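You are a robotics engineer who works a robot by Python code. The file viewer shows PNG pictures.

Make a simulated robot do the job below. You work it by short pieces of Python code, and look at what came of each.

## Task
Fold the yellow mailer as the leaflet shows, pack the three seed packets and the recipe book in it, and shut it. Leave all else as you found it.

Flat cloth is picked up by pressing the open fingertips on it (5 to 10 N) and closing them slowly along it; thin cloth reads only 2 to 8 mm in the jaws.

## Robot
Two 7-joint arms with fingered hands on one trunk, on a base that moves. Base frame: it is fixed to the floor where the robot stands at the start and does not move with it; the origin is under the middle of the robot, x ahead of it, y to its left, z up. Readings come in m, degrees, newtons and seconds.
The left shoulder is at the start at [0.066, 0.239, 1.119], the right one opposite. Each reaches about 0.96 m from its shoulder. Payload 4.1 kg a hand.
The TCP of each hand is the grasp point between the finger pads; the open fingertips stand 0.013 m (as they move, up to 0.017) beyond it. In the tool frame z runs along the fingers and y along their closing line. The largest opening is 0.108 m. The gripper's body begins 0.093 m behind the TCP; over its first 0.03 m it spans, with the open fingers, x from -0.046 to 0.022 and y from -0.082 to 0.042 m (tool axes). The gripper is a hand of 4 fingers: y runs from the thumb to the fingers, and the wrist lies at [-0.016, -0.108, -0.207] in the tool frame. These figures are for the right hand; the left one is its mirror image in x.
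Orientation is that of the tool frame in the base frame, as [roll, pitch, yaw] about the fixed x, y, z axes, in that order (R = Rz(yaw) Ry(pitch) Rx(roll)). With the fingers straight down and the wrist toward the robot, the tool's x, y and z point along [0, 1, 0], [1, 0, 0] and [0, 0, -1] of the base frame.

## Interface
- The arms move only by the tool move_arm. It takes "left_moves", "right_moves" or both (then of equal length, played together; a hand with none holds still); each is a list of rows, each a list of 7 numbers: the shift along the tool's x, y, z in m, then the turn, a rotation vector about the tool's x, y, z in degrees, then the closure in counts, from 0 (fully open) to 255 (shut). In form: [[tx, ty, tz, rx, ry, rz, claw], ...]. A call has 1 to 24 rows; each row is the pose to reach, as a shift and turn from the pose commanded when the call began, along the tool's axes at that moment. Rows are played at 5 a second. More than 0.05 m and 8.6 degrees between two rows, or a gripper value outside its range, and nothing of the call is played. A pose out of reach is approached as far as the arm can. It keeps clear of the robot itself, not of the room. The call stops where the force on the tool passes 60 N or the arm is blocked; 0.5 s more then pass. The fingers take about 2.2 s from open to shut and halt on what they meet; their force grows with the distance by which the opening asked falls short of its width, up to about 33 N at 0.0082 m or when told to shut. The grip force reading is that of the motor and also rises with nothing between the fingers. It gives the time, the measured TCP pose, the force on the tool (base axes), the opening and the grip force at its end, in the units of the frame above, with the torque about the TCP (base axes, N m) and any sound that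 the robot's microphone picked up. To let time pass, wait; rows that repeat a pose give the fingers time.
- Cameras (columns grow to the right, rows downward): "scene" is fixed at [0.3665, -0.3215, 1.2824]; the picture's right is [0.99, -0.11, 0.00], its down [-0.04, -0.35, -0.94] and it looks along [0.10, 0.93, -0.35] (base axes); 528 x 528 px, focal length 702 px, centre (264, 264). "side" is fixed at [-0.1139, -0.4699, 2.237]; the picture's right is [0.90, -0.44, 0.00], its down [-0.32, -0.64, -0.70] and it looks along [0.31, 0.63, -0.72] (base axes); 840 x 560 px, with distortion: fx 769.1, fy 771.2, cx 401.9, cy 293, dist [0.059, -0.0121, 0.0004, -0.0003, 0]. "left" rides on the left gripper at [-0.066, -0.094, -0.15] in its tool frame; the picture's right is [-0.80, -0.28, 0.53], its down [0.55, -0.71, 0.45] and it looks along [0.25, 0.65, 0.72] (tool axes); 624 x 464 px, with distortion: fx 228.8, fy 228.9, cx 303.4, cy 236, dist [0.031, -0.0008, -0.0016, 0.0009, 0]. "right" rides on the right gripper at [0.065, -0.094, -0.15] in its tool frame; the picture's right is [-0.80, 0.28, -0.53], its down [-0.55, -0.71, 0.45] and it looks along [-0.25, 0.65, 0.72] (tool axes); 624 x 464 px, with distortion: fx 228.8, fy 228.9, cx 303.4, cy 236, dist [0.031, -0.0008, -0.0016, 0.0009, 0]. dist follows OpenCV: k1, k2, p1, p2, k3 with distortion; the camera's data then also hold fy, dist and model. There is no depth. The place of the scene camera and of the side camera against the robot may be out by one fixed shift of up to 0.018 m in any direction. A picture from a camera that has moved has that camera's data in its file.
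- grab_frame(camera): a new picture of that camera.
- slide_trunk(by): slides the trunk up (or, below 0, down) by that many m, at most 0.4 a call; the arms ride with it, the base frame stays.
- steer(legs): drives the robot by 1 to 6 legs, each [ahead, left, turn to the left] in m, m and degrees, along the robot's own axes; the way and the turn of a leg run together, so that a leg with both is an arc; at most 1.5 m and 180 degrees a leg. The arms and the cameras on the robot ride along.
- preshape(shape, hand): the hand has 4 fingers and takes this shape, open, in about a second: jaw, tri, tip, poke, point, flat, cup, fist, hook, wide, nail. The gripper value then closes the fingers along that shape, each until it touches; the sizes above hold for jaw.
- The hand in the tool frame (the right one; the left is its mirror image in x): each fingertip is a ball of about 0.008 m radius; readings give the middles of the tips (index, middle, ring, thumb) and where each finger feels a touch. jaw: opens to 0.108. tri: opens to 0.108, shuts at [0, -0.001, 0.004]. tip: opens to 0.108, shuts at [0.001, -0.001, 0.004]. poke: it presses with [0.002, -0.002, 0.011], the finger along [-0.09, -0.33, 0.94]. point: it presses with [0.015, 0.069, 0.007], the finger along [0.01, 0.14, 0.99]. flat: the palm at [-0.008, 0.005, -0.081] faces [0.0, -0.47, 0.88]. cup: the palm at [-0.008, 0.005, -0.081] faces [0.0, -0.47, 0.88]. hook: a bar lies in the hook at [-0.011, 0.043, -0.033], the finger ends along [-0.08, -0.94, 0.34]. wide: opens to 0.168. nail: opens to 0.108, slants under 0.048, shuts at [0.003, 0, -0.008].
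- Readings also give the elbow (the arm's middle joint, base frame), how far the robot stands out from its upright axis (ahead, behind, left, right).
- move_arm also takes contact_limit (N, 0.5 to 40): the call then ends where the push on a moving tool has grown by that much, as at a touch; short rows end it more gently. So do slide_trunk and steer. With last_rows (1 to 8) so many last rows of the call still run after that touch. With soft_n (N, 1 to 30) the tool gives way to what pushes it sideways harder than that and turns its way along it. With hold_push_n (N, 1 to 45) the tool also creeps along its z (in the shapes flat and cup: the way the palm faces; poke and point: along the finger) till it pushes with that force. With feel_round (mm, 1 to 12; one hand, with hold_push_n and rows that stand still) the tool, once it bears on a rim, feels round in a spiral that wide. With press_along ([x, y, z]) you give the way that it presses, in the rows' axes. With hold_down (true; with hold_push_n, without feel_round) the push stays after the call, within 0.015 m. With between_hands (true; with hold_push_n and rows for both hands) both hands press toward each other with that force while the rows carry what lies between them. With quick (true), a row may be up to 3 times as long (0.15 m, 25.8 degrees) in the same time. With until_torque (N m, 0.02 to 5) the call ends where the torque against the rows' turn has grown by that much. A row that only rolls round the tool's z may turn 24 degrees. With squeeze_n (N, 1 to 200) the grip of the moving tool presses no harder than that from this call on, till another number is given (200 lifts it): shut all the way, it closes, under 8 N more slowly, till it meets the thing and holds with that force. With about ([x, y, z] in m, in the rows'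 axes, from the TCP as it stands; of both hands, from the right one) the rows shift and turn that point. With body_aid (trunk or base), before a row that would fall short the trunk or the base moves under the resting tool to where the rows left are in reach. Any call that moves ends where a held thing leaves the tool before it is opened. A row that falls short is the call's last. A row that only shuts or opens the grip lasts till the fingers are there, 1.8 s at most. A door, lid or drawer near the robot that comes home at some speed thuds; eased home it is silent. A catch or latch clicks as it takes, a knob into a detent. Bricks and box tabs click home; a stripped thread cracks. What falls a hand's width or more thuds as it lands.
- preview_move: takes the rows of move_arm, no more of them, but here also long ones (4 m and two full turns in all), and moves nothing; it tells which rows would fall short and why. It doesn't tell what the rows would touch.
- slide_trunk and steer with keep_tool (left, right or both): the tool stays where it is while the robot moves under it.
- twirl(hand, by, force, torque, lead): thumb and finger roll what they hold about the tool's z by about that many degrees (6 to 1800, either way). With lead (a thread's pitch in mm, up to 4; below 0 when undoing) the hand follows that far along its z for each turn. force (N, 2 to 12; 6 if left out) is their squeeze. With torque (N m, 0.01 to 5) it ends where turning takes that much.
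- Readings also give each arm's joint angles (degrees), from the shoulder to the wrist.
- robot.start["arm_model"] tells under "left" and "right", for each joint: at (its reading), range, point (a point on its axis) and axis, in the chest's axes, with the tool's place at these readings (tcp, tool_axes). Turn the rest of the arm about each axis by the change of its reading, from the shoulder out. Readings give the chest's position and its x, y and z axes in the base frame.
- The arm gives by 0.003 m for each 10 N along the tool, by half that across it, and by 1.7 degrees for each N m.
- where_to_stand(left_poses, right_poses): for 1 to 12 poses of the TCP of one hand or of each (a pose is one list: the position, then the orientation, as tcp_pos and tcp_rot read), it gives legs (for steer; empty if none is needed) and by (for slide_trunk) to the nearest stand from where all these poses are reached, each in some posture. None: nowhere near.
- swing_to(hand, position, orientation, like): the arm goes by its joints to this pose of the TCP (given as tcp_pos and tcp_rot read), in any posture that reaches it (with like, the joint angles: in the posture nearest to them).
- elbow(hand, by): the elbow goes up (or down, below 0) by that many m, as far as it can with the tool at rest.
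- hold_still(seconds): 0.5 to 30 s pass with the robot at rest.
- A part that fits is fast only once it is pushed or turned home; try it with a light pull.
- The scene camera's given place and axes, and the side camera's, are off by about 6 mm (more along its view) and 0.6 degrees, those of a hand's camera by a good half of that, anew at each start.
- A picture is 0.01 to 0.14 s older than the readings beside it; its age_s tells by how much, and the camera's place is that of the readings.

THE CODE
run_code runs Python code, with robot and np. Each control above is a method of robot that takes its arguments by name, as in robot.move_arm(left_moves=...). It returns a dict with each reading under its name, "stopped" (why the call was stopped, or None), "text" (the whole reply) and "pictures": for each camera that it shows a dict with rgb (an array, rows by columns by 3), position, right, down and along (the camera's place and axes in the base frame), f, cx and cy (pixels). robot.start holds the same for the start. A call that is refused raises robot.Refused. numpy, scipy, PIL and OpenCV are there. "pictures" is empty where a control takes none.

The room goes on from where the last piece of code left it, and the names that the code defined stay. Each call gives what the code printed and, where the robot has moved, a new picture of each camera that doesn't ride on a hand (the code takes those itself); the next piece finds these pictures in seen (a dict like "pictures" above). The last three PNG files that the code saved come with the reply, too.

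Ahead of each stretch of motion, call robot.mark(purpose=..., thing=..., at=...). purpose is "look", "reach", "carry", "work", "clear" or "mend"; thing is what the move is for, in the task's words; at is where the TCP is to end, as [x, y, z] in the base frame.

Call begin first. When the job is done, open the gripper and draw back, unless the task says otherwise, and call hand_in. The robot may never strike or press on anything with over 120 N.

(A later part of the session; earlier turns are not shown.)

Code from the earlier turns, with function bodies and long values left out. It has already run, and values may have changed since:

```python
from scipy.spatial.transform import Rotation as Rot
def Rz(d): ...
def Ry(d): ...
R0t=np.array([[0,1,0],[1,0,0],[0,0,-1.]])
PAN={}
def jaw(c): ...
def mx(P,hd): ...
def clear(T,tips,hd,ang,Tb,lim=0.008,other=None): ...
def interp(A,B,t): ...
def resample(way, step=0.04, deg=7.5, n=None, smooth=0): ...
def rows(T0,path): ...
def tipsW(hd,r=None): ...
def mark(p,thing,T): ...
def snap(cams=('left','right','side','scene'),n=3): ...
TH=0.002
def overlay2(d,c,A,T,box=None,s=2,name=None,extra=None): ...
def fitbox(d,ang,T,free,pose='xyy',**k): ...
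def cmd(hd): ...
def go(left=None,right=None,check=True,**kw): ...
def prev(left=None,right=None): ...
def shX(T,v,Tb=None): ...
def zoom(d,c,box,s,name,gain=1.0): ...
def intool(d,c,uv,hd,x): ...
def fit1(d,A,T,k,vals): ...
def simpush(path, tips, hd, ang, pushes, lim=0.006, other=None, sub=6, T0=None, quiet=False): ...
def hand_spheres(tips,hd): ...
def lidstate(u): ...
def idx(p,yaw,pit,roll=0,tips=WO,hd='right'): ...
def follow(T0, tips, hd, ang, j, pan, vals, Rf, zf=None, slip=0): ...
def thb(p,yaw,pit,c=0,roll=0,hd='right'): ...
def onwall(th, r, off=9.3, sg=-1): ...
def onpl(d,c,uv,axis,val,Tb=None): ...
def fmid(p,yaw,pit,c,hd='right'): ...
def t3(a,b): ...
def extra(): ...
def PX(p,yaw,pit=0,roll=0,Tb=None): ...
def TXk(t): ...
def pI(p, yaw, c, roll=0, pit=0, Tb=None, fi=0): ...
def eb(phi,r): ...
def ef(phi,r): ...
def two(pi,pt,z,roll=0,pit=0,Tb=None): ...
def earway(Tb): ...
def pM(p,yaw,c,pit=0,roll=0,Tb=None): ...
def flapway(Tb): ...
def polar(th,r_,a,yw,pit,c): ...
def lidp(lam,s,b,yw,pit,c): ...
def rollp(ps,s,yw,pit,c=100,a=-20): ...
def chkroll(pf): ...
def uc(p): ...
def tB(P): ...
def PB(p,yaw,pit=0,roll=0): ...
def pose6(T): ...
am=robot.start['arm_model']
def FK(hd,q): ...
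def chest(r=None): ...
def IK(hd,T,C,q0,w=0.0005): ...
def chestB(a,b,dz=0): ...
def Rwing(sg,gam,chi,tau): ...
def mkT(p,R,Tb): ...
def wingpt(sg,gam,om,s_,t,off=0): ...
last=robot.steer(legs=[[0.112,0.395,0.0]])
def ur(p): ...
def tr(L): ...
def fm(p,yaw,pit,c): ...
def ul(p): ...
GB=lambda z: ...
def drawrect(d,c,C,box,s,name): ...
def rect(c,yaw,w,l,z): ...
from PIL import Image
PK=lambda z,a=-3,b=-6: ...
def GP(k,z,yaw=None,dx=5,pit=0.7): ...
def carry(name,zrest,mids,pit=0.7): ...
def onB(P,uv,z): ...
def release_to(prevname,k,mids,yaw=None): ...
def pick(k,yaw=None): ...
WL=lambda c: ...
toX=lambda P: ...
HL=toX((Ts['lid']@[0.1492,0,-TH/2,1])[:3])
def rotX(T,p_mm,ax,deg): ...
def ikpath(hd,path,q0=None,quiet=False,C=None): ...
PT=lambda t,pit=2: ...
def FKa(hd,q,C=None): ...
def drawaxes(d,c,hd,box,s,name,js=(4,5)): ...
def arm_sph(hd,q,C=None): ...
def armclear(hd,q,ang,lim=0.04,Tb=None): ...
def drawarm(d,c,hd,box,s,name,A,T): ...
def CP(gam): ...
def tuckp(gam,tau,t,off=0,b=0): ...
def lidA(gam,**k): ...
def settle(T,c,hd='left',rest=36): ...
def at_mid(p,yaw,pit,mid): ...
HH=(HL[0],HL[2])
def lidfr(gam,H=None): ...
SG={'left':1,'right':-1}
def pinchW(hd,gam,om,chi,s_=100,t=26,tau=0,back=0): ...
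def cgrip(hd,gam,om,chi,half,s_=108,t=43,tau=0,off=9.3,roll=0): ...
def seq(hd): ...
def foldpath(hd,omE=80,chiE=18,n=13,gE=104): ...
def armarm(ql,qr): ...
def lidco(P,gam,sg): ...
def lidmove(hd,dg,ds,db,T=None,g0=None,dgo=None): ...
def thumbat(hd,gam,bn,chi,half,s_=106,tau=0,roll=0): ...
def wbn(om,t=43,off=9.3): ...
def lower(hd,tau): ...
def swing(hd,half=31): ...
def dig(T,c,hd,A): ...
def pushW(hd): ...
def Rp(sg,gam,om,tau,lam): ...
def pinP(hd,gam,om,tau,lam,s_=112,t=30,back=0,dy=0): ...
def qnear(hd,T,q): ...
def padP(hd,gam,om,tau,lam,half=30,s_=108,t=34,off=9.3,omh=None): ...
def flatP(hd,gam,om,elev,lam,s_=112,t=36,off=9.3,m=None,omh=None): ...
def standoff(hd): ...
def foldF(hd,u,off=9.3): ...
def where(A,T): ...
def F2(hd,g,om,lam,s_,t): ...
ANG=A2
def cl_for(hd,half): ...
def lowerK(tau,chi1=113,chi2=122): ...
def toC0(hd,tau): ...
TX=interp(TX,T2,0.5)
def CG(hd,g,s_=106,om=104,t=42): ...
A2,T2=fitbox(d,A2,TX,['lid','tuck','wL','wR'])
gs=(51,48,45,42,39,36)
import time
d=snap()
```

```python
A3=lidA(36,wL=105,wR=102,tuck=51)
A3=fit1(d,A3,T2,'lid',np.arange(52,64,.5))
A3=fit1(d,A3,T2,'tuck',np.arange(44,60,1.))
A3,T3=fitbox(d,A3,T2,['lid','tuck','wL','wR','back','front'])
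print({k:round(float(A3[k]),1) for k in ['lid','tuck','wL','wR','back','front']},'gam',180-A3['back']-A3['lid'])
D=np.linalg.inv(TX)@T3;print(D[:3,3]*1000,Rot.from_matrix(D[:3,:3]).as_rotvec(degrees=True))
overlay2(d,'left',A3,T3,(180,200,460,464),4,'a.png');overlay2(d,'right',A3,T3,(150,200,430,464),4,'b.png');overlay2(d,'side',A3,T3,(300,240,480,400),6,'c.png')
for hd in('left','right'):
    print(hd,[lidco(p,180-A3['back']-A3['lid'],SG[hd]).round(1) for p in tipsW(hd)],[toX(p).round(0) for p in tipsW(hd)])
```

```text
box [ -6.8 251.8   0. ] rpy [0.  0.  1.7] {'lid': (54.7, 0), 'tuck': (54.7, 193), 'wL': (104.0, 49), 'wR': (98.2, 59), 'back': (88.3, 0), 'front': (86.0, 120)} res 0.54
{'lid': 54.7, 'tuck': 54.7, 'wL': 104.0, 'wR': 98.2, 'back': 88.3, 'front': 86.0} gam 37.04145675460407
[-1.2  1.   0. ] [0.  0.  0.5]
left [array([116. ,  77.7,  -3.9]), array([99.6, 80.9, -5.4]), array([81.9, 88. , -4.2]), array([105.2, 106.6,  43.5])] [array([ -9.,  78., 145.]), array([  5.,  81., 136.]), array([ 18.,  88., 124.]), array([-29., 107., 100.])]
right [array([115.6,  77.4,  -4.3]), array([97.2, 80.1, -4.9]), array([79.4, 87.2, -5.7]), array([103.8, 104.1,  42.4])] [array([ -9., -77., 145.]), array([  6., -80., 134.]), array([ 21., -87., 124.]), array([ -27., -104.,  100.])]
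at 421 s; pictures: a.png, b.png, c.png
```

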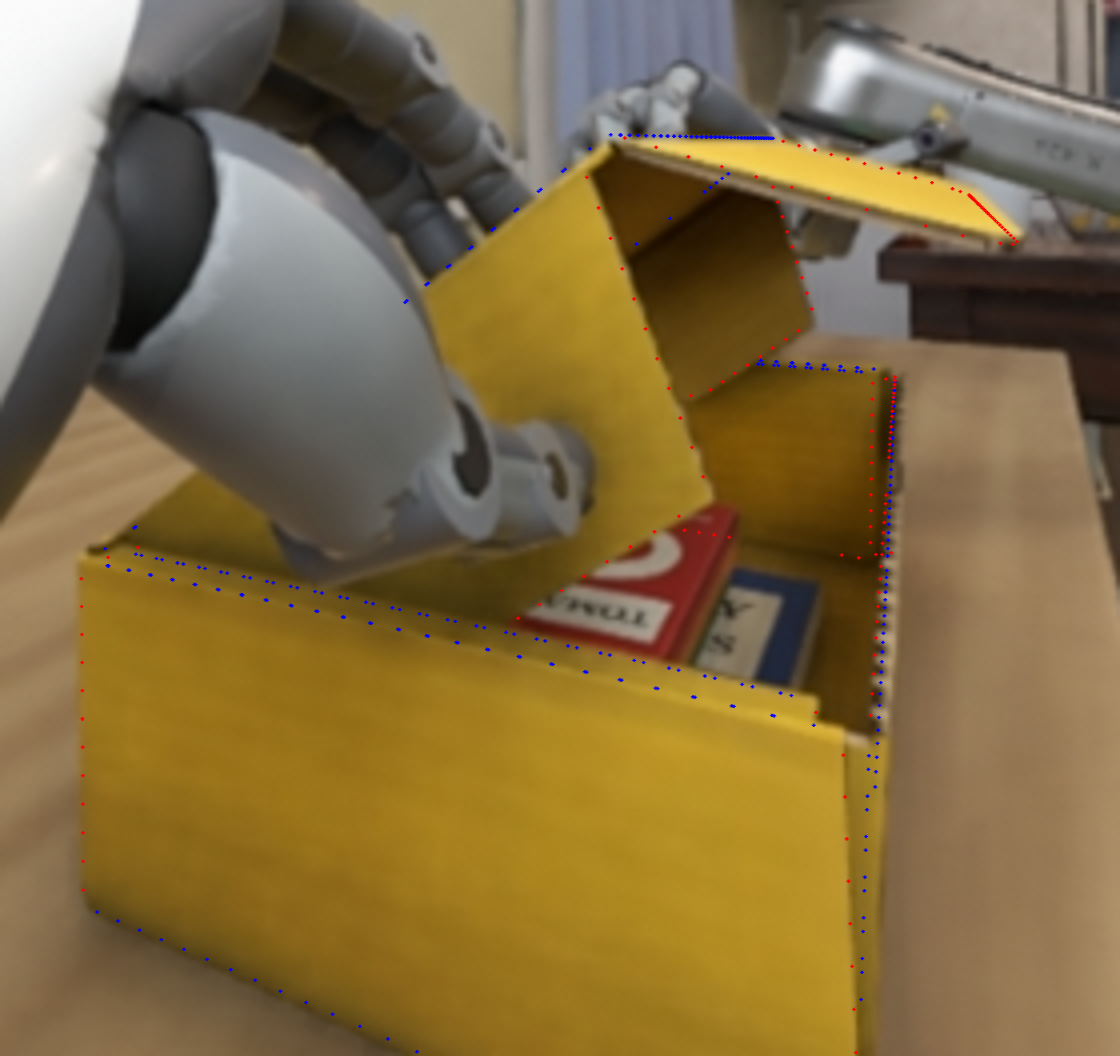

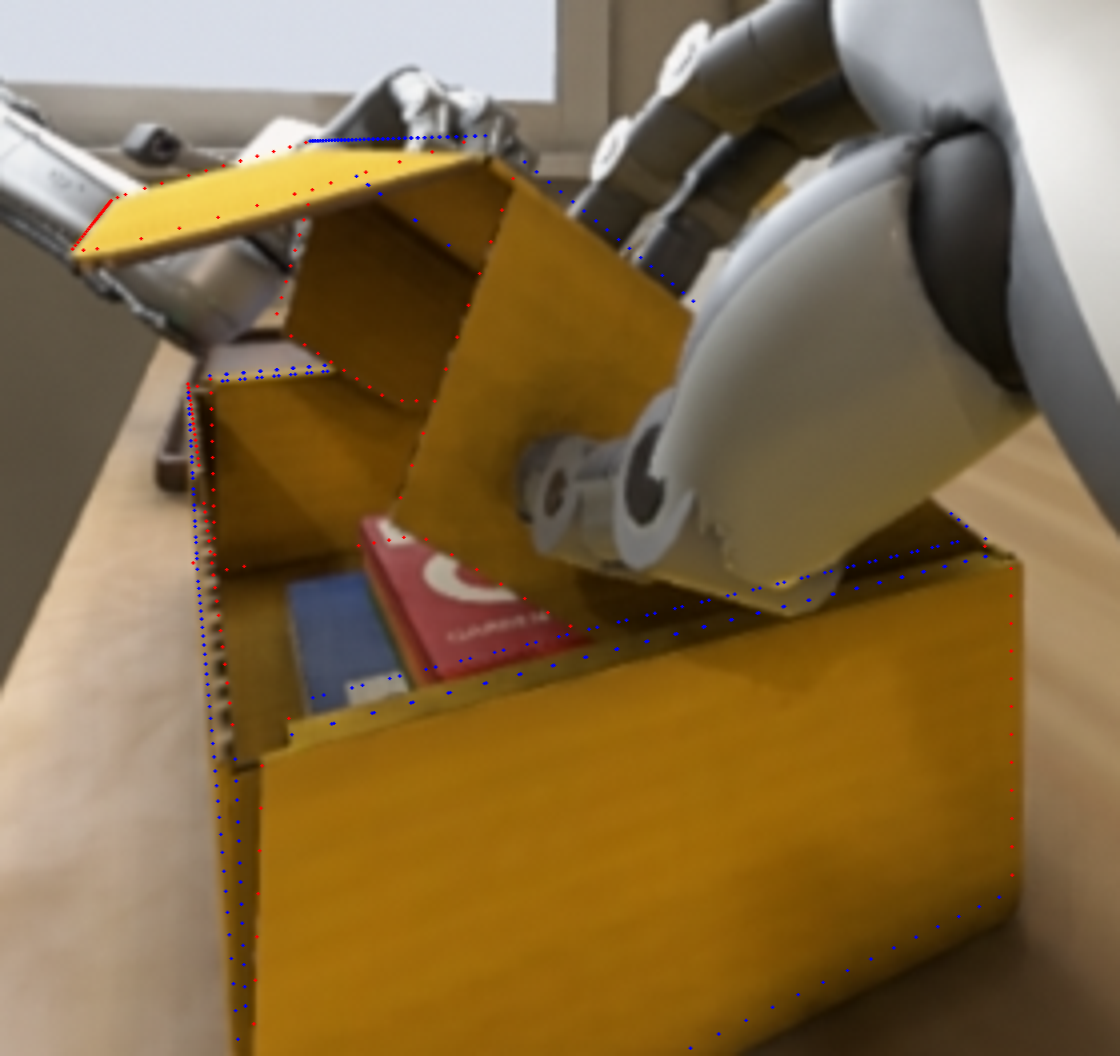

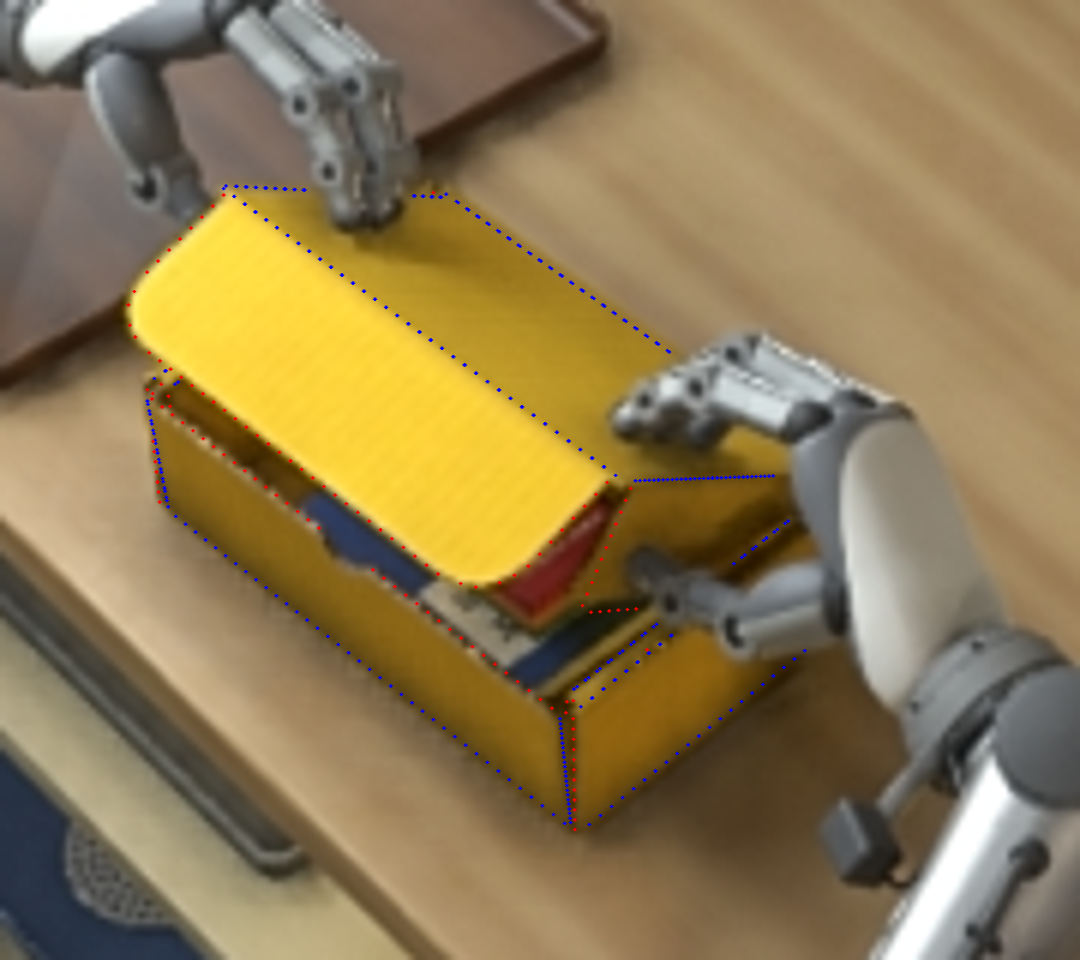

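```python
from scipy.optimize import brentq
def CT(gam,tau,t=44,half=33,b=-5,yaw=0,hd='right',off=9.0,offl=9.0):
    c=cl_for(hd,half);tp=[mx(x,hd)*1000 for x in jaw(c)]
    th=tuckp(gam,tau,t,off,b);H,s,n=lidfr(gam,(HL[0],HL[2]))
    def R_(p): return Ry(-p)@Rz(0)@R0t if yaw==0 else Ry(-p)@R0t@Rz(-yaw)
    def f(p):
        R=R_(p);return max((th+R@(x-tp[3])-H)@n for x in tp[:3])+offl
    p=brentq(f,-40,85);R=R_(p);T=mkT(th-R@tp[3],R,TX)
    return T,c,p,[round((th+R@(x-tp[3])-H)@s) for x in tp[:3]]
print(Ry(30),Rz(30))
seq=[(35.3,48),(35.3,54),(35,65),(34.5,75),(34,85),(33,95),(32,103),(28,103),(24,103),(20,102),(17,100)]
for half in (33,):
  P=[]
  for g,ta in seq:
    T,c,p,ss=CT(g,ta,half=half);P.append((T,c))
    A=lidA(g,wL=92,wR=92,tuck=ta)
    print(g,ta,'pitch',round(p),ss,'tip',tuckp(g,ta,68.3).round(0),'th',tuckp(g,ta,44,9).round(0),clear(T,jaw(c),'right',A,TX,0.008,other=(cmd('left'),jaw(154),'left')))
# path from the present pose
T0=cmd('right')
way=[(T0,154),(shX(T0,(0,-0.02,0.012)),150),(shX(interp(T0,P[0][0],0.3),(0,-0.03,0.05)),145),(shX(P[0][0],(0,0,0.03)),P[0][1]),P[0]]
pp=resample(way,smooth=2)
o=ikpath('right',pp+P[1:])
print([armarm(np.array(last['left_joint angles']),x[0]) for x in o])
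print(np.array(am['right']['range']))
```

```text
[[ 0.9  0.   0.5]
 [ 0.   1.   0. ]
 [-0.5  0.   0.9]] [[ 0.9 -0.5  0. ]
 [ 0.5  0.9  0. ]
 [ 0.   0.   1. ]]
35.3 48 pitch -1 [130, 130, 132] tip [-108.    0.  143.] th [-86.   0. 157.] {'lid': 'idxT:0', 'tuck': 'th3:-0'}
35.3 54 pitch 3 [130, 129, 132] tip [-106.    0.  136.] th [-86.   0. 153.] {'lid': 'idxT:0', 'tuck': 'th3:-0'}
35 65 pitch 9 [128, 128, 131] tip [-101.    0.  123.] th [-84.   0. 143.] {'lid': 'idxT:0', 'tuck': 'th3:-0'}
34.5 75 pitch 15 [126, 126, 129] tip [-94.   0. 112.] th [-82.   0. 135.] {'lid': 'idxT:0', 'tuck': 'th3:-0'}
34 85 pitch 19 [122, 122, 125] tip [-86.   0. 102.] th [-78.   0. 127.] {'lid': 'idxT:0', 'tuck': 'th3:-0'}
33 95 pitch 23 [116, 116, 119] tip [-77.   0.  93.] th [-73.   0. 119.] {'lid': 'idxT:0', 'tuck': 'th3:-0'}
32 103 pitch 24 [111, 110, 114] tip [-68.   0.  86.] th [-69.   0. 112.] {'lid': 'idxT:0', 'tuck': 'th3:-0'}
28 103 pitch 28 [111, 110, 114] tip [-69.   0.  76.] th [-71.   0. 102.] {'lid': 'idxT:0', 'tuck': 'th3:-0'}
24 103 pitch 32 [111, 110, 114] tip [-69.   0.  66.] th [-73.   0.  91.] {'lid': 'idxT:0', 'tuck': 'th3:-0'}
20 102 pitch 36 [111, 111, 114] tip [-69.   0.  55.] th [-75.   0.  81.] {'front': 'th3:3', 'lid': 'idxT:0', 'tuck': 'th3:-0'}
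17 100 pitch 39 [113, 113, 116] tip [-70.   0.  48.] th [-76.   0.  73.] {'front': 'th3:-5', 'lid': 'idxT:0', 'tuck': 'th3:-0'}
   [ -18. -110.  142.] q [ 13  31  -2 105 114 -66 -31] err 0.0 0.0 elb [-376. -385.  113.] wr [ -39. -342.  165.]
   [ -21. -106.  156.] q [ 12  34  -4 113 104 -60 -20] err 0.0 0.0 elb [-387. -400.  120.] wr [ -59. -333.  201.]
   [ -24. -101.  168.] q [ 11  36  -6 121  92 -57  -7] err 0.0 0.0 elb [-392. -408.  124.] wr [ -78. -319.  233.]
   [-27. -93. 175.] q [ 11  35  -8 127  79 -57   5] err 0.0 0.0 elb [-391. -405.  122.] wr [ -96. -299.  262.]
   [-30. -84. 180.] q [ 12  34 -11 132  65 -62  17] err 0.0 0.0 elb [-385. -394.  116.] wr [-111. -275.  286.]
   [-33. -74. 183.] q [ 14  32 -14 136  53 -68  26] err 0.0 0.0 elb [-372. -380.  112.] wr [-125. -248.  309.]
   [-36. -63. 185.] q [ 17  30 -18 139  43 -76  34] err 0.0 0.0 elb [-354. -365.  110.] wr [-137. -218.  329.]
   [-39. -53. 186.] q [ 20  27 -24 140  34 -85  41] err 0.0 0.0 elb [-331. -349.  111.] wr [-146. -185.  347.]
   [-42. -42. 187.] q [ 24  25 -29 141  26 -94  47] err 0.0 0.0 elb [-305. -330.  116.] wr [-152. -150.  362.]
   [-45. -31. 187.] q [  28   23  -35  140   21 -103   52] err 0.0 0.0 elb [-278. -308.  122.] wr [-157. -114.  374.]
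   [-48. -19. 186.] q [  33   21  -40  138   17 -112   58] err 0.0 0.0 elb [-252. -288.  135.] wr [-159.  -77.  384.]
   [-51.  -8. 183.] q [  45   29  -53  137   24 -114   77] err 0.0 0.0 elb [-197. -320.  201.] wr [-158.  -40.  389.]
   [-53.  -2. 159.] q [  48   29  -60  135   24 -114   83] err 0.0 0.0 elb [-187. -320.  213.] wr [-156.  -18.  368.]
   [-53.  -2. 157.] q [  47   30  -63  136   19 -113   84] err 0.0 0.0 elb [-191. -324.  211.] wr [-170.  -18.  358.]
   [-52.  -2. 151.] q [  46   31  -69  136    8 -111   85] err 0.0 0.0 elb [-198. -331.  207.] wr [-193.  -18.  338.]
   [-50.  -2. 146.] q [  45   32  -73  136    0 -108   86] err 0.0 0.0 elb [-204. -336.  203.] wr [-208.  -18.  318.]
   [-47.  -2. 140.] q [  45   32  -77  135   -7 -106   87] err 0.0 0.0 elb [-209. -340.  200.] wr [-218.  -18.  299.]
   [-43.  -2. 134.] q [  44   33  -79  133  -12 -104   88] err 0.0 0.0 elb [-213. -344.  197.] wr [-223.  -18.  283.]
   [-39.  -2. 128.] q [  44   33  -80  132  -15 -103   89] err 0.0 0.0 elb [-215. -346.  196.] wr [-223.  -18.  273.]
   [-43.  -2. 120.] q [  43   33  -84  130  -21 -102   91] err 0.0 0.0 elb [-223. -348.  189.] wr [-236.  -18.  251.]
   [-46.  -2. 111.] q [  42   33  -87  128  -28 -101   93] err 0.0 0.0 elb [-230. -350.  183.] wr [-248.  -18.  228.]
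   [-49.  -2. 102.] q [  40   33  -90  125  -34 -100   95] err 0.0 0.0 elb [-236. -351.  178.] wr [-259.  -18.  205.]
   [-52.  -2.  96.] q [ 40  33 -92 123 -38 -99  96] err 0.0 0.0 elb [-241. -351.  173.] wr [-267.  -18.  188.]
[579, 571, 556, 537, 515, 494, 472, 450, 428, 405, 381, 370, 347, 345, 341, 336, 332, 328, 324, 321, 320, 319, 317]
[[ -66.  170.]
 [ -23.  147.]
 [-147.  147.]
 [   2.  144.]
 [-164.  164.]
 [-115.  115.]
 [-172.  172.]]
at 421 s; pictures: scene, side
```

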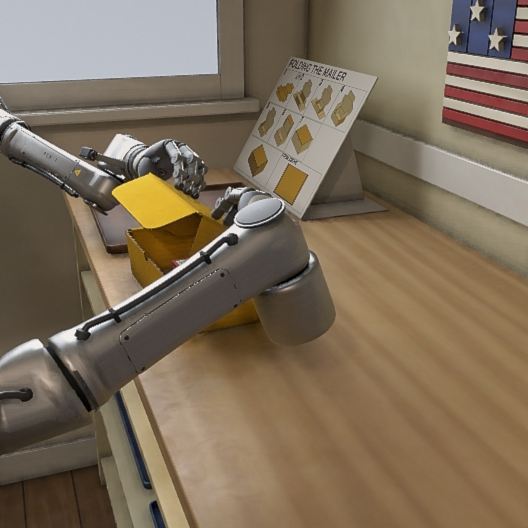

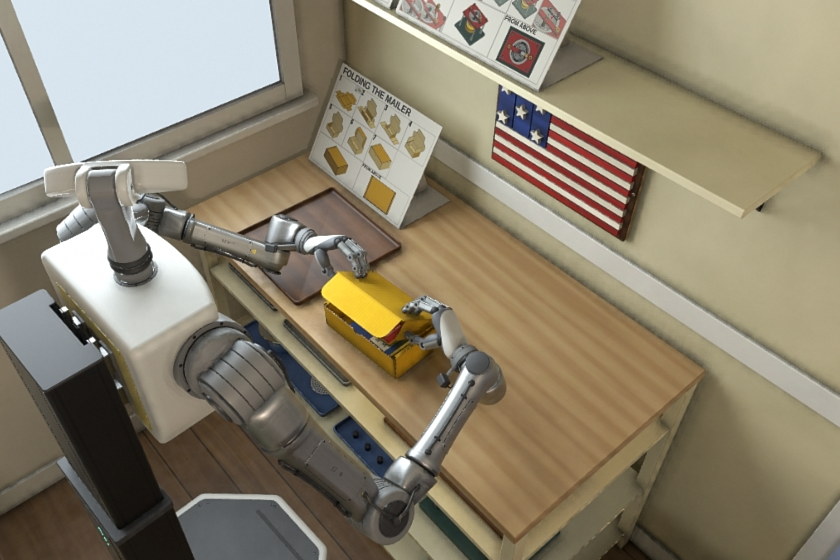

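```python
def CT(gam,tau,t=44,half=33,b=-8,psi=22,hd='right',off=9.0,offl=9.0):
    c=cl_for(hd,half);tp=[mx(x,hd)*1000 for x in jaw(c)]
    th=tuckp(gam,tau,t,off,b);H,s,n=lidfr(gam,(HL[0],HL[2]))
    Rn=Rot.from_rotvec(-n*np.radians(psi)).as_matrix()
    def R_(p): return Rn@Ry(-p)@R0t
    def f(p):
        R=R_(p);return max((th+R@(x-tp[3])-H)@n for x in tp[:3])+offl
    p=brentq(f,-40,85);R=R_(p);T=mkT(th-R@tp[3],R,TX)
    return T,c,p,[(round((th+R@(x-tp[3])-H)@s),round((th+R@(x-tp[3]))[1])) for x in tp[:3]]
T0=cmd('right')
for psi,half in ((20,34),(35,36)):
  P=[]
  for g,ta in seq:
    T,c,p,ss=CT(g,ta,half=half,psi=psi);P.append((T,c))
    A=lidA(g,wL=92,wR=92,tuck=ta)
    e=np.radians(g-ta);nn=-np.array([np.sin(e),0,np.cos(e)]);R=(np.linalg.inv(TX)@T)[:3,:3]
    print(g,ta,'pitch',round(p),ss,'thumb dir',(nn@R).round(2),'fing dir',(lidfr(g)[2]@R).round(2),clear(T,jaw(c),'right',A,TX,0.008,other=(cmd('left'),jaw(154),'left')))
  way=[(T0,154),(shX(T0,(0,-0.02,0.012)),150),(shX(interp(T0,P[0][0],0.3),(0,-0.03,0.05)),145),(shX(P[0][0],(0,0,0.03)),P[0][1]),P[0]]
  pp=resample(way,smooth=2)
  o=ikpath('right',pp+P[1:])
```

```text
35.3 48 pitch -2 [(136, 23), (129, 5), (125, -12)] thumb dir [-0.2  0.2  0.9] fing dir [-0.  -0.5  0.8] {'lid': 'idxT:0', 'tuck': 'th3:-0'}
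35.3 54 pitch 1 [(135, 22), (128, 4), (124, -13)] thumb dir [-0.3  0.3  0.9] fing dir [-0.  -0.6  0.8] {'lid': 'idxT:0', 'tuck': 'th3:-0'}
35 65 pitch 8 [(133, 21), (126, 3), (122, -15)] thumb dir [-0.3  0.3  0.9] fing dir [-0.  -0.7  0.7] {'lid': 'idxT:0', 'tuck': 'th3:-0'}
34.5 75 pitch 13 [(130, 19), (123, 1), (120, -17)] thumb dir [-0.3  0.4  0.8] fing dir [-0.  -0.7  0.7] {'lid': 'idxT:0', 'tuck': 'th3:-0'}
34 85 pitch 17 [(126, 18), (119, 0), (116, -18)] thumb dir [-0.3  0.5  0.8] fing dir [-0.  -0.8  0.6] {'lid': 'idxT:0', 'tuck': 'th3:-0'}
33 95 pitch 20 [(120, 17), (113, 0), (110, -18)] thumb dir [-0.3  0.6  0.7] fing dir [-0.  -0.8  0.6] {'lid': 'idxT:0', 'tuck': 'th3:-0'}
32 103 pitch 22 [(114, 17), (107, 0), (104, -19)] thumb dir [-0.3  0.7  0.6] fing dir [-0.  -0.8  0.6] {'lid': 'idxT:0', 'tuck': 'th3:-0'}
28 103 pitch 26 [(114, 17), (107, 0), (104, -19)] thumb dir [-0.3  0.7  0.6] fing dir [-0.  -0.8  0.6] {'lid': 'idxT:0', 'tuck': 'th3:-0'}
24 103 pitch 30 [(114, 17), (107, 0), (104, -19)] thumb dir [-0.3  0.7  0.6] fing dir [-0.  -0.8  0.6] {'lid': 'idxT:0', 'tuck': 'th3:-0'}
20 102 pitch 34 [(115, 17), (108, 0), (105, -19)] thumb dir [-0.3  0.7  0.6] fing dir [-0.  -0.8  0.6] {'front': 'th3:3', 'lid': 'idxT:0', 'tuck': 'th3:-0'}
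17 100 pitch 37 [(116, 17), (109, 0), (106, -19)] thumb dir [-0.3  0.7  0.6] fing dir [-0.  -0.8  0.6] {'front': 'th3:-5', 'lid': 'idxT:0', 'tuck': 'th3:-0'}
   [ -18. -109.  144.] q [ 14  31  -2 104 114 -67 -31] err 0.0 0.0 elb [-373. -386.  115.] wr [ -37. -341.  167.]
   [ -22. -104.  161.] q [ 13  34  -4 113 105 -61 -20] err 0.0 0.0 elb [-380. -402.  123.] wr [ -54. -331.  206.]
   [-25. -95. 172.] q [ 13  36  -7 120  94 -58  -8] err 0.0 0.0 elb [-382. -411.  129.] wr [ -70. -315.  239.]
   [-29. -84. 179.] q [ 13  36  -9 126  81 -59   5] err 0.0 0.0 elb [-378. -410.  129.] wr [ -85. -293.  268.]
   [-33. -72. 183.] q [ 15  35 -12 131  69 -63  16] err 0.0 0.0 elb [-368. -402.  127.] wr [ -99. -268.  293.]
   [-37. -59. 186.] q [ 17  34 -16 135  58 -69  26] err 0.0 0.0 elb [-353. -390.  125.] wr [-110. -239.  316.]
   [-41. -45. 187.] q [ 20  32 -21 137  49 -76  34] err 0.0 0.0 elb [-332. -375.  126.] wr [-120. -207.  336.]
   [-44. -31. 187.] q [ 24  30 -26 138  41 -84  42] err 0.0 0.0 elb [-307. -359.  129.] wr [-128. -173.  354.]
   [-48. -17. 187.] q [ 28  27 -31 139  35 -93  48] err 0.0 0.0 elb [-281. -339.  135.] wr [-134. -138.  368.]
   [-52.  -3. 184.] q [  33   25  -36  138   31 -101   54] err 0.0 0.0 elb [-256. -316.  142.] wr [-138. -101.  379.]
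   [-54.   4. 160.] q [  32   24  -41  136   26 -102   55] err 0.0 0.0 elb [-258. -308.  137.] wr [-139.  -81.  361.]
   [-54.   4. 157.] q [ 30  24 -42 137  21 -99  55] err 0.0 0.0 elb [-271. -313.  130.] wr [-152.  -83.  351.]
   [-53.   3. 152.] q [ 26  25 -45 138  12 -93  54] err 0.0 0.0 elb [-295. -321.  117.] wr [-173.  -88.  331.]
   [-51.   2. 146.] q [ 23  25 -47 138   5 -87  54] err 0.0 0.0 elb [-318. -326.  107.] wr [-188.  -90.  312.]
   [-48.   1. 141.] q [ 20  26 -48 137  -1 -81  54] err 0.0 0.0 elb [-337. -329.  100.] wr [-197.  -92.  295.]
   [-44.   1. 134.] q [ 18  26 -49 135  -6 -77  54] err 0.0 0.0 elb [-351. -332.   94.] wr [-201.  -93.  280.]
   [-40.   1. 128.] q [ 17  26 -49 134  -7 -74  54] err 0.0 0.0 elb [-358. -333.   92.] wr [-201.  -93.  270.]
   [-43.   1. 120.] q [ 14  26 -51 133 -14 -68  54] err 0.0 0.0 elb [-380. -335.   85.] wr [-214.  -93.  250.]
   [-46.   1. 111.] q [ 10  26 -52 131 -20 -62  54] err 0.0 0.0 elb [-404. -336.   79.] wr [-225.  -93.  229.]
   [-50.   1. 102.] q [  7  26 -52 129 -27 -55  55] err 0.0 0.0 elb [-427. -334.   74.] wr [-236.  -93.  207.]
   [-52.   1.  96.] q [  4  26 -52 127 -32 -50  57] err 0.0 0.0 elb [-446. -332.   70.] wr [-245.  -93.  191.]
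35.3 48 pitch -4 [(142, 38), (130, 22), (122, 7)] thumb dir [-0.4  0.2  0.9] fing dir [-0.  -0.5  0.9] {'lid': 'idxT:0', 'tuck': 'th3:-0', 'other': 'idxT-idxT:30'}
35.3 54 pitch -1 [(140, 36), (129, 21), (121, 5)] thumb dir [-0.5  0.2  0.9] fing dir [-0.  -0.6  0.8] {'lid': 'idxT:0', 'tuck': 'th3:-0'}
35 65 pitch 5 [(138, 34), (126, 19), (118, 3)] thumb dir [-0.5  0.3  0.8] fing dir [-0.  -0.6  0.8] {'lid': 'idxT:0', 'tuck': 'th3:-0'}
34.5 75 pitch 10 [(134, 32), (123, 17), (115, 0)] thumb dir [-0.6  0.4  0.7] fing dir [-0.  -0.7  0.7] {'lid': 'idxT:0', 'tuck': 'th3:-0'}
34 85 pitch 14 [(129, 30), (118, 15), (110, -1)] thumb dir [-0.6  0.5  0.7] fing dir [-0.  -0.7  0.7] {'lid': 'idxT:0', 'tuck': 'th3:-0'}
33 95 pitch 16 [(123, 29), (111, 14), (104, -2)] thumb dir [-0.6  0.6  0.6] fing dir [-0.  -0.8  0.7] {'lid': 'idxT:0', 'tuck': 'th3:-0'}
32 103 pitch 18 [(117, 29), (105, 14), (98, -3)] thumb dir [-0.6  0.7  0.5] fing dir [-0.  -0.8  0.7] {'lid': 'idxT:0', 'tuck': 'th3:-0'}
28 103 pitch 22 [(117, 29), (105, 14), (98, -3)] thumb dir [-0.6  0.7  0.5] fing dir [-0.  -0.8  0.7] {'lid': 'idxT:0', 'tuck': 'th3:-0'}
24 103 pitch 26 [(117, 29), (105, 14), (98, -3)] thumb dir [-0.6  0.7  0.5] fing dir [-0.  -0.8  0.7] {'lid': 'idxT:0', 'tuck': 'th3:-0'}
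20 102 pitch 30 [(117, 29), (106, 14), (98, -3)] thumb dir [-0.6  0.7  0.5] fing dir [-0.  -0.8  0.7] {'front': 'th3:3', 'lid': 'idxT:0', 'tuck': 'th3:-0'}
17 100 pitch 33 [(119, 29), (108, 14), (100, -3)] thumb dir [-0.6  0.7  0.5] fing dir [-0.  -0.8  0.7] {'front': 'th3:-4', 'lid': 'idxT:0', 'tuck': 'th3:-0'}
   [ -19. -108.  146.] q [ 14  32  -2 105 114 -67 -31] err 0.0 0.0 elb [-371. -387.  116.] wr [ -35. -340.  170.]
   [ -23. -100.  166.] q [ 14  35  -5 114 105 -62 -19] err 0.0 0.0 elb [-373. -404.  127.] wr [ -50. -327.  215.]
   [-28. -86. 177.] q [ 15  37  -8 121  94 -59  -6] err 0.0 0.0 elb [-370. -412.  134.] wr [ -64. -305.  250.]
   [-33. -70. 183.] q [ 16  37 -12 126  82 -61   7] err 0.0 0.0 elb [-360. -411.  137.] wr [ -76. -279.  280.]
   [-38. -53. 187.] q [ 19  36 -16 131  70 -65  18] err 0.0 0.0 elb [-344. -402.  138.] wr [ -87. -248.  307.]
   [-43. -35. 188.] q [ 22  34 -20 134  61 -72  28] err 0.0 0.0 elb [-322. -389.  140.] wr [ -96. -214.  330.]
   [-48. -17. 188.] q [ 26  32 -25 135  53 -79  37] err 0.0 0.0 elb [-296. -372.  144.] wr [-103. -177.  350.]
   [-53.   2. 186.] q [ 31  30 -31 136  47 -87  44] err 0.0 0.0 elb [-268. -352.  151.] wr [-109. -138.  365.]
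   [-56.  12. 161.] q [ 31  28 -35 134  42 -89  46] err 0.0 0.0 elb [-268. -340.  145.] wr [-111. -116.  350.]
   [-55.  11. 158.] q [ 28  28 -36 135  38 -86  45] err 0.0 0.0 elb [-283. -342.  135.] wr [-122. -121.  340.]
   [-54.  10. 153.] q [ 24  28 -36 137  31 -81  44] err 0.0 0.0 elb [-310. -343.  119.] wr [-140. -128.  322.]
   [-52.   8. 147.] q [ 20  27 -37 137  25 -76  42] err 0.0 0.0 elb [-334. -342.  106.] wr [-153. -132.  304.]
   [-48.   8. 141.] q [ 17  27 -37 136  21 -71  40] err 0.0 0.0 elb [-353. -340.   97.] wr [-161. -135.  289.]
   [-44.   7. 134.] q [ 15  26 -38 135  18 -67  39] err 0.0 0.0 elb [-367. -338.   91.] wr [-164. -137.  275.]
   [-40.   7. 129.] q [ 14  26 -38 134  17 -65  38] err 0.0 0.0 elb [-373. -337.   89.] wr [-163. -137.  266.]
   [-44.   7. 120.] q [ 11  25 -39 134  12 -60  35] err 0.0 0.0 elb [-395. -335.   81.] wr [-176. -137.  248.]
   [-47.   7. 111.] q [  8  25 -40 133   8 -54  33] err 0.0 0.0 elb [-418. -332.   75.] wr [-188. -137.  230.]
   [-50.   7. 103.] q [  4  24 -40 132   4 -48  30] err 0.0 0.0 elb [-440. -329.   70.] wr [-199. -137.  211.]
   [-53.   7.  96.] q [  2  24 -41 131   2 -44  28] err 0.0 0.0 elb [-457. -325.   67.] wr [-208. -137.  197.]
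at 421 s; pictures: scene, side
```

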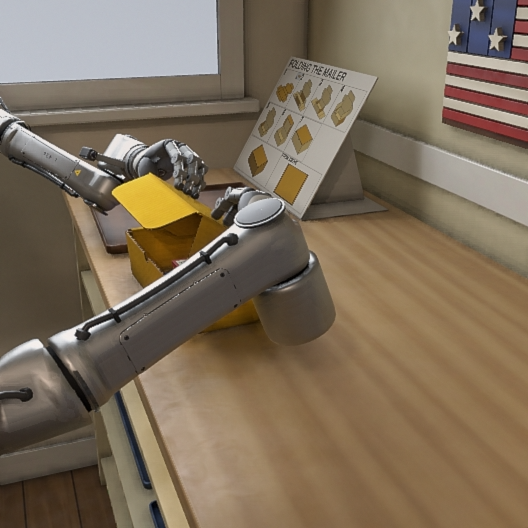

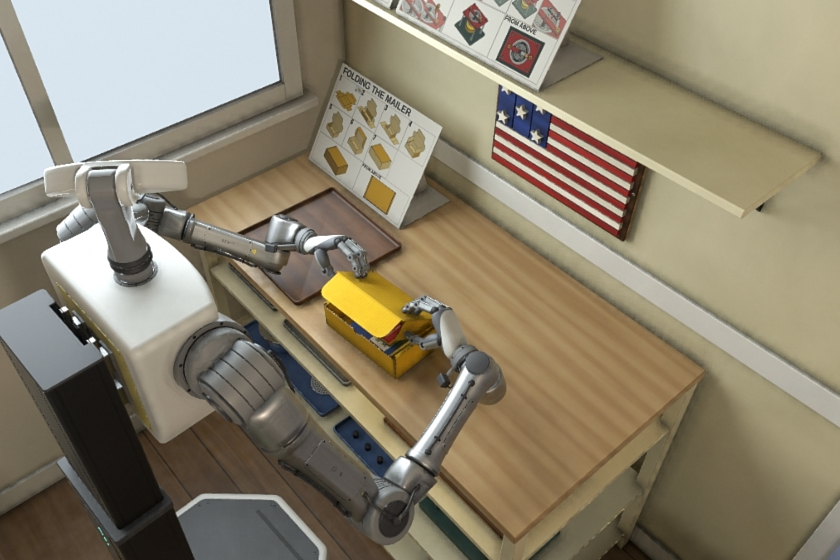

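```python
def CTr(g,ta,**k): return CT(g,ta,**{**dict(half=33,psi=14,b=-6),**k})[:2]
T0=cmd('right');c1=CTr(36,48)[1];print(c1)
nW=-lidfr(35.3)[2]
Tpre=CTr(39.5,50)[0]
way=[(T0,c1),(shX(T0,np.array([0,-0.012,0])+nW*0.008),c1),(shX(T0,np.array([0,-0.018,0.05])+nW*0.012),c1),(shX(interp(T0,Tpre,0.4),(0,-0.02,0.055)),c1),(shX(Tpre,(0,-0.006,0.022)),c1),(Tpre,c1)]
pp=[(T0,c1)]+resample(way,step=0.025,smooth=2)
o=ikpath('right',pp)
for (T,c),x in zip(pp,o):
    A=lidA(36.5,wL=104,wR=90,tuck=53)
    print(clear(T,jaw(c),'right',A,TX,0.015,other=(cmd('left'),jaw(154),'left')),armclear('right',x[0],A))
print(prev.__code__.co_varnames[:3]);print(robot.preview_move(right_moves=rows(T0,pp+[CTr(35,48),CTr(34.5,75),CTr(32,103),CTr(20,102)]))['text'])
```

```text
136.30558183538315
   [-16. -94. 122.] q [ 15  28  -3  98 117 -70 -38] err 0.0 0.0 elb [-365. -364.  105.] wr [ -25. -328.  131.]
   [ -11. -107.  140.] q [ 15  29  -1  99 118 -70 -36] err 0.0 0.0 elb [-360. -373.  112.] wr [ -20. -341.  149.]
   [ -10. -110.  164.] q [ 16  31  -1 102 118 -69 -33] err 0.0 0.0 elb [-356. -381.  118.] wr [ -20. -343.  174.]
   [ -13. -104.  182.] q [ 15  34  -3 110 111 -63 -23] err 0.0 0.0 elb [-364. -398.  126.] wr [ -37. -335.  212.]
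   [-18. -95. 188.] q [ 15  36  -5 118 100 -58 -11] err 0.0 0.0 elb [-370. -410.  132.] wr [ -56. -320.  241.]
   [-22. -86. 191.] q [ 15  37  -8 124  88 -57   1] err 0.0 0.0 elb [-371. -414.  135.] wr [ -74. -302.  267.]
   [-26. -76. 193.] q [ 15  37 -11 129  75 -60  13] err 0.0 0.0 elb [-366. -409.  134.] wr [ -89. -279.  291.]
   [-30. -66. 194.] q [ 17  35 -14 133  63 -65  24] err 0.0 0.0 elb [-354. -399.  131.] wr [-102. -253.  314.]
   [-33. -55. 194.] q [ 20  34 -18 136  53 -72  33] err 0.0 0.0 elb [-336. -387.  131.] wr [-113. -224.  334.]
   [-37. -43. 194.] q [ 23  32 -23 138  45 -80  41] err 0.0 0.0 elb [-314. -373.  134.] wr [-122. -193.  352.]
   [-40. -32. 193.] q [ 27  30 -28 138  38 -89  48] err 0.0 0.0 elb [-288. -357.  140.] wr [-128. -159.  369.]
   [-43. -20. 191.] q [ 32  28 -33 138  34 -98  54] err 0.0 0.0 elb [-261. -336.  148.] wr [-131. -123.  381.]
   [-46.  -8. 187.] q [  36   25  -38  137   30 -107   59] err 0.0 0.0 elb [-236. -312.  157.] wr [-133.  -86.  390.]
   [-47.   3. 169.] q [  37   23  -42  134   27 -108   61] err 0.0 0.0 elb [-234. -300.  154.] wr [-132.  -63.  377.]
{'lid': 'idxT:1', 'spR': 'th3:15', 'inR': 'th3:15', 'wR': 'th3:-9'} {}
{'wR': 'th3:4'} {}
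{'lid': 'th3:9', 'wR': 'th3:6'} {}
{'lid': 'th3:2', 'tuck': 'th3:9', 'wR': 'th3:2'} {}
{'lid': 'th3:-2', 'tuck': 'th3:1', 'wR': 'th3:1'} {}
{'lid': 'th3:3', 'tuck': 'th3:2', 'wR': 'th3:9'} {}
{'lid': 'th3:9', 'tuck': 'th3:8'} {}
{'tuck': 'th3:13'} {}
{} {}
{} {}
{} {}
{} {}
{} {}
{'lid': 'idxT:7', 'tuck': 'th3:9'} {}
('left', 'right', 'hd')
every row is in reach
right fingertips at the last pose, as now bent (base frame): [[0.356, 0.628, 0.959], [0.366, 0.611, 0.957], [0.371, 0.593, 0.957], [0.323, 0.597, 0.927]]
at 421 s; pictures: scene, side
```

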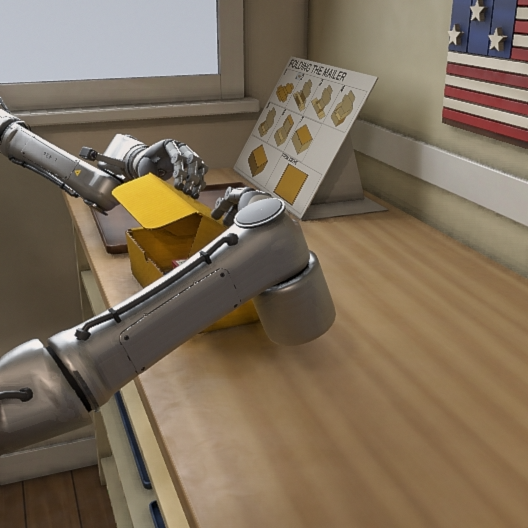

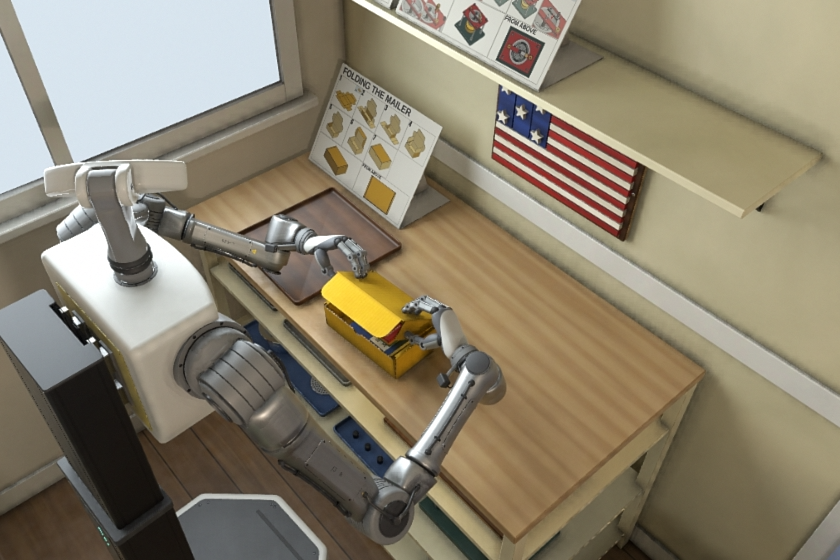

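```python
def CTr(g,ta,**k): return CT(g,ta,**{**dict(half=33,psi=17,b=-7),**k})[:2]
Tpre=CTr(39.5,50)[0];thT=jaw(c1)[3]
def thumb_to(T,p):
    T=T.copy();T[:3,3]=(TX@np.r_[np.array(p)/1000.,1])[:3]-T[:3,:3]@thT;return T
print(toX(T0[:3,:3]@thT+T0[:3,3]),toX(Tpre[:3,:3]@thT+Tpre[:3,3]))
way=[(T0,c1),(thumb_to(T0,(-26,-124,106)),c1),(thumb_to(interp(T0,Tpre,0.15),(-30,-145,145)),c1),(thumb_to(interp(T0,Tpre,0.45),(-50,-130,190)),c1),(thumb_to(interp(T0,Tpre,0.97),(-79,-15,190)),c1),(Tpre,c1)]
pp=[(T0,c1)]+resample(way,step=0.028,smooth=2)
o=ikpath('right',pp)
for (T,c),x in zip(pp,o):
    A=lidA(36.5,wL=104,wR=90,tuck=53)
    print(clear(T,jaw(c),'right',A,TX,0.02,other=(cmd('left'),jaw(154),'left')),armclear('right',x[0],A))
print(robot.preview_move(right_moves=rows(T0,pp+[CTr(35,48),CTr(34.5,75),CTr(32,103),CTr(20,102)]))['text'])
```

```text
[ -30.9 -108.    96. ] [-79.3  -7.  167.7]
   [-16. -94. 122.] q [ 15  28  -3  98 117 -70 -38] err 0.0 0.0 elb [-365. -364.  105.] wr [ -25. -328.  131.]
   [ -11. -114.  140.] q [ 15  31  -1 101 116 -69 -34] err 0.0 0.0 elb [-365. -381.  115.] wr [ -26. -347.  157.]
   [ -12. -124.  162.] q [ 14  35  -2 109 110 -64 -24] err 0.0 0.0 elb [-373. -406.  128.] wr [ -41. -353.  201.]
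   [ -16. -124.  178.] q [ 14  38  -4 116 101 -60 -12] err 0.0 0.0 elb [-378. -423.  140.] wr [ -59. -346.  241.]
   [ -20. -120.  191.] q [ 14  40  -6 123  90 -59   1] err 0.0 0.0 elb [-377. -433.  149.] wr [ -75. -330.  277.]
   [ -25. -109.  198.] q [ 15  41  -8 129  78 -61  14] err 0.0 0.0 elb [-369. -432.  151.] wr [ -90. -306.  306.]
   [-29. -93. 201.] q [ 18  39 -12 133  66 -67  26] err 0.0 0.0 elb [-354. -423.  150.] wr [-102. -274.  330.]
   [-33. -75. 201.] q [ 21  37 -18 136  55 -74  36] err 0.0 0.0 elb [-331. -408.  149.] wr [-113. -236.  350.]
   [-37. -54. 198.] q [ 25  35 -24 138  46 -83  44] err 0.0 0.0 elb [-303. -388.  150.] wr [-121. -195.  366.]
   [-42. -33. 195.] q [ 30  32 -30 139  39 -92  52] err 0.0 0.0 elb [-273. -363.  155.] wr [-126. -150.  379.]
   [-46. -12. 189.] q [  35   28  -37  138   34 -101   58] err 0.0 0.0 elb [-244. -334.  161.] wr [-130. -105.  387.]
   [-48.   3. 169.] q [  36   26  -42  135   30 -104   61] err 0.0 0.0 elb [-235. -315.  159.] wr [-130.  -73.  375.]
{'lid': 'idxT:1', 'eFR': 'th3:16', 'outR': 'th3:15', 'spR': 'th3:15', 'inR': 'th3:15', 'wR': 'th3:-9'} {}
{'lid': 'idxT:17', 'wR': 'th3:11'} {}
{} {}
{} {}
{} {}
{'lid': 'th3:20'} {}
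{} {}
{} {}
{} {}
{} {}
{} {}
{'lid': 'midT:7', 'tuck': 'th3:9'} {}
every row is in reach
right fingertips at the last pose, as now bent (base frame): [[0.355, 0.628, 0.959], [0.365, 0.612, 0.957], [0.372, 0.594, 0.956], [0.324, 0.597, 0.927]]
at 421 s; pictures: scene, side
```

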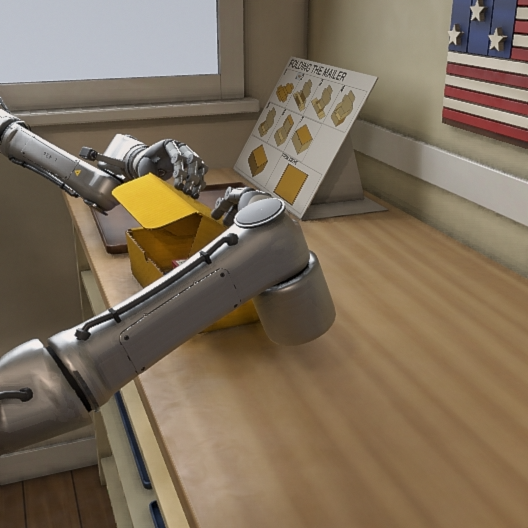

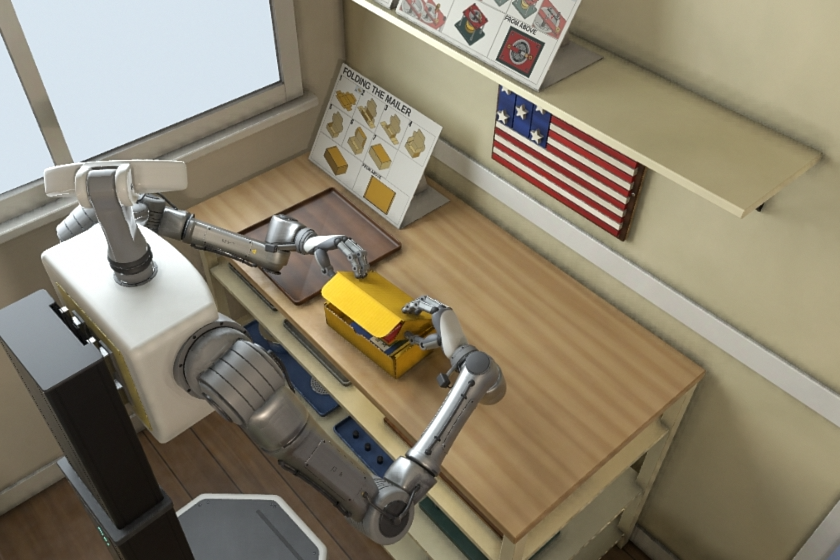

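```python
mark('reach','the lid and its tuck flap',Tpre)
r=go(right=pp)
extra()
time.sleep(0.8)
d=snap()
Image.fromarray(np.hstack([d['left']['rgb'],d['right']['rgb']]).astype('u1')).save('c.png')
zoom(d,'scene',(80,100,380,400),3,'a.png')
for hd in('left','right'):
    print(hd,[lidco(p,35.3,SG[hd]).round(1) for p in tipsW(hd)],[toX(p).round(0) for p in tipsW(hd)])
```

```text
t 425.4 stopped: None {"right joints allow a turn about the tool's z of": [80.0, -250.0], 'stops so far': '1, the hardest at 62 N'}
  left B [-23.8 346.9 123. ] F [0.3 0.5 1.6] M [ 0. -0. -0.] w 0.0382 g 0.7 q [ 30  50 -62  96   0  35  80] elb [-0.3  0.8  0.2] {'left_touch': [[-0.0087, 0.0222, 0.0076], None, [0.0265, 0.0181, 0.004], [0.0019, -0.0228, 0.0086]]}
  right B [-52.  252.8 169.4] F [-0.4  0.4 -0.4] M [-0.  0. -0.] w 0.0511 g 0.0 q [  40   31  -46  136   32 -100   67] elb [-0.2 -0.1  0.2] {}
['t: 425.4', 'stops so far: 1, the hardest at 62 N']
left [array([116.1,  78.2,  -7.5]), array([99. , 79.9, -9.2]), array([81.2, 87.7, -7.5]), array([106.9, 107.1,  40.1])] [array([ -9.,  78., 145.]), array([  6.,  80., 136.]), array([ 19.,  88., 125.]), array([-29., 107., 101.])]
right [array([134. , -20.3, -20.5]), array([128.4,  -2. , -19.2]), array([124.6,  15.7, -22.7]), array([186.3,   7.8,  14.3])] [array([-17.,  20., 166.]), array([-13.,   2., 162.]), array([ -8., -16., 162.]), array([-79.,  -8., 168.])]
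at 425 s; pictures: scene, side, c.png, a.png
```

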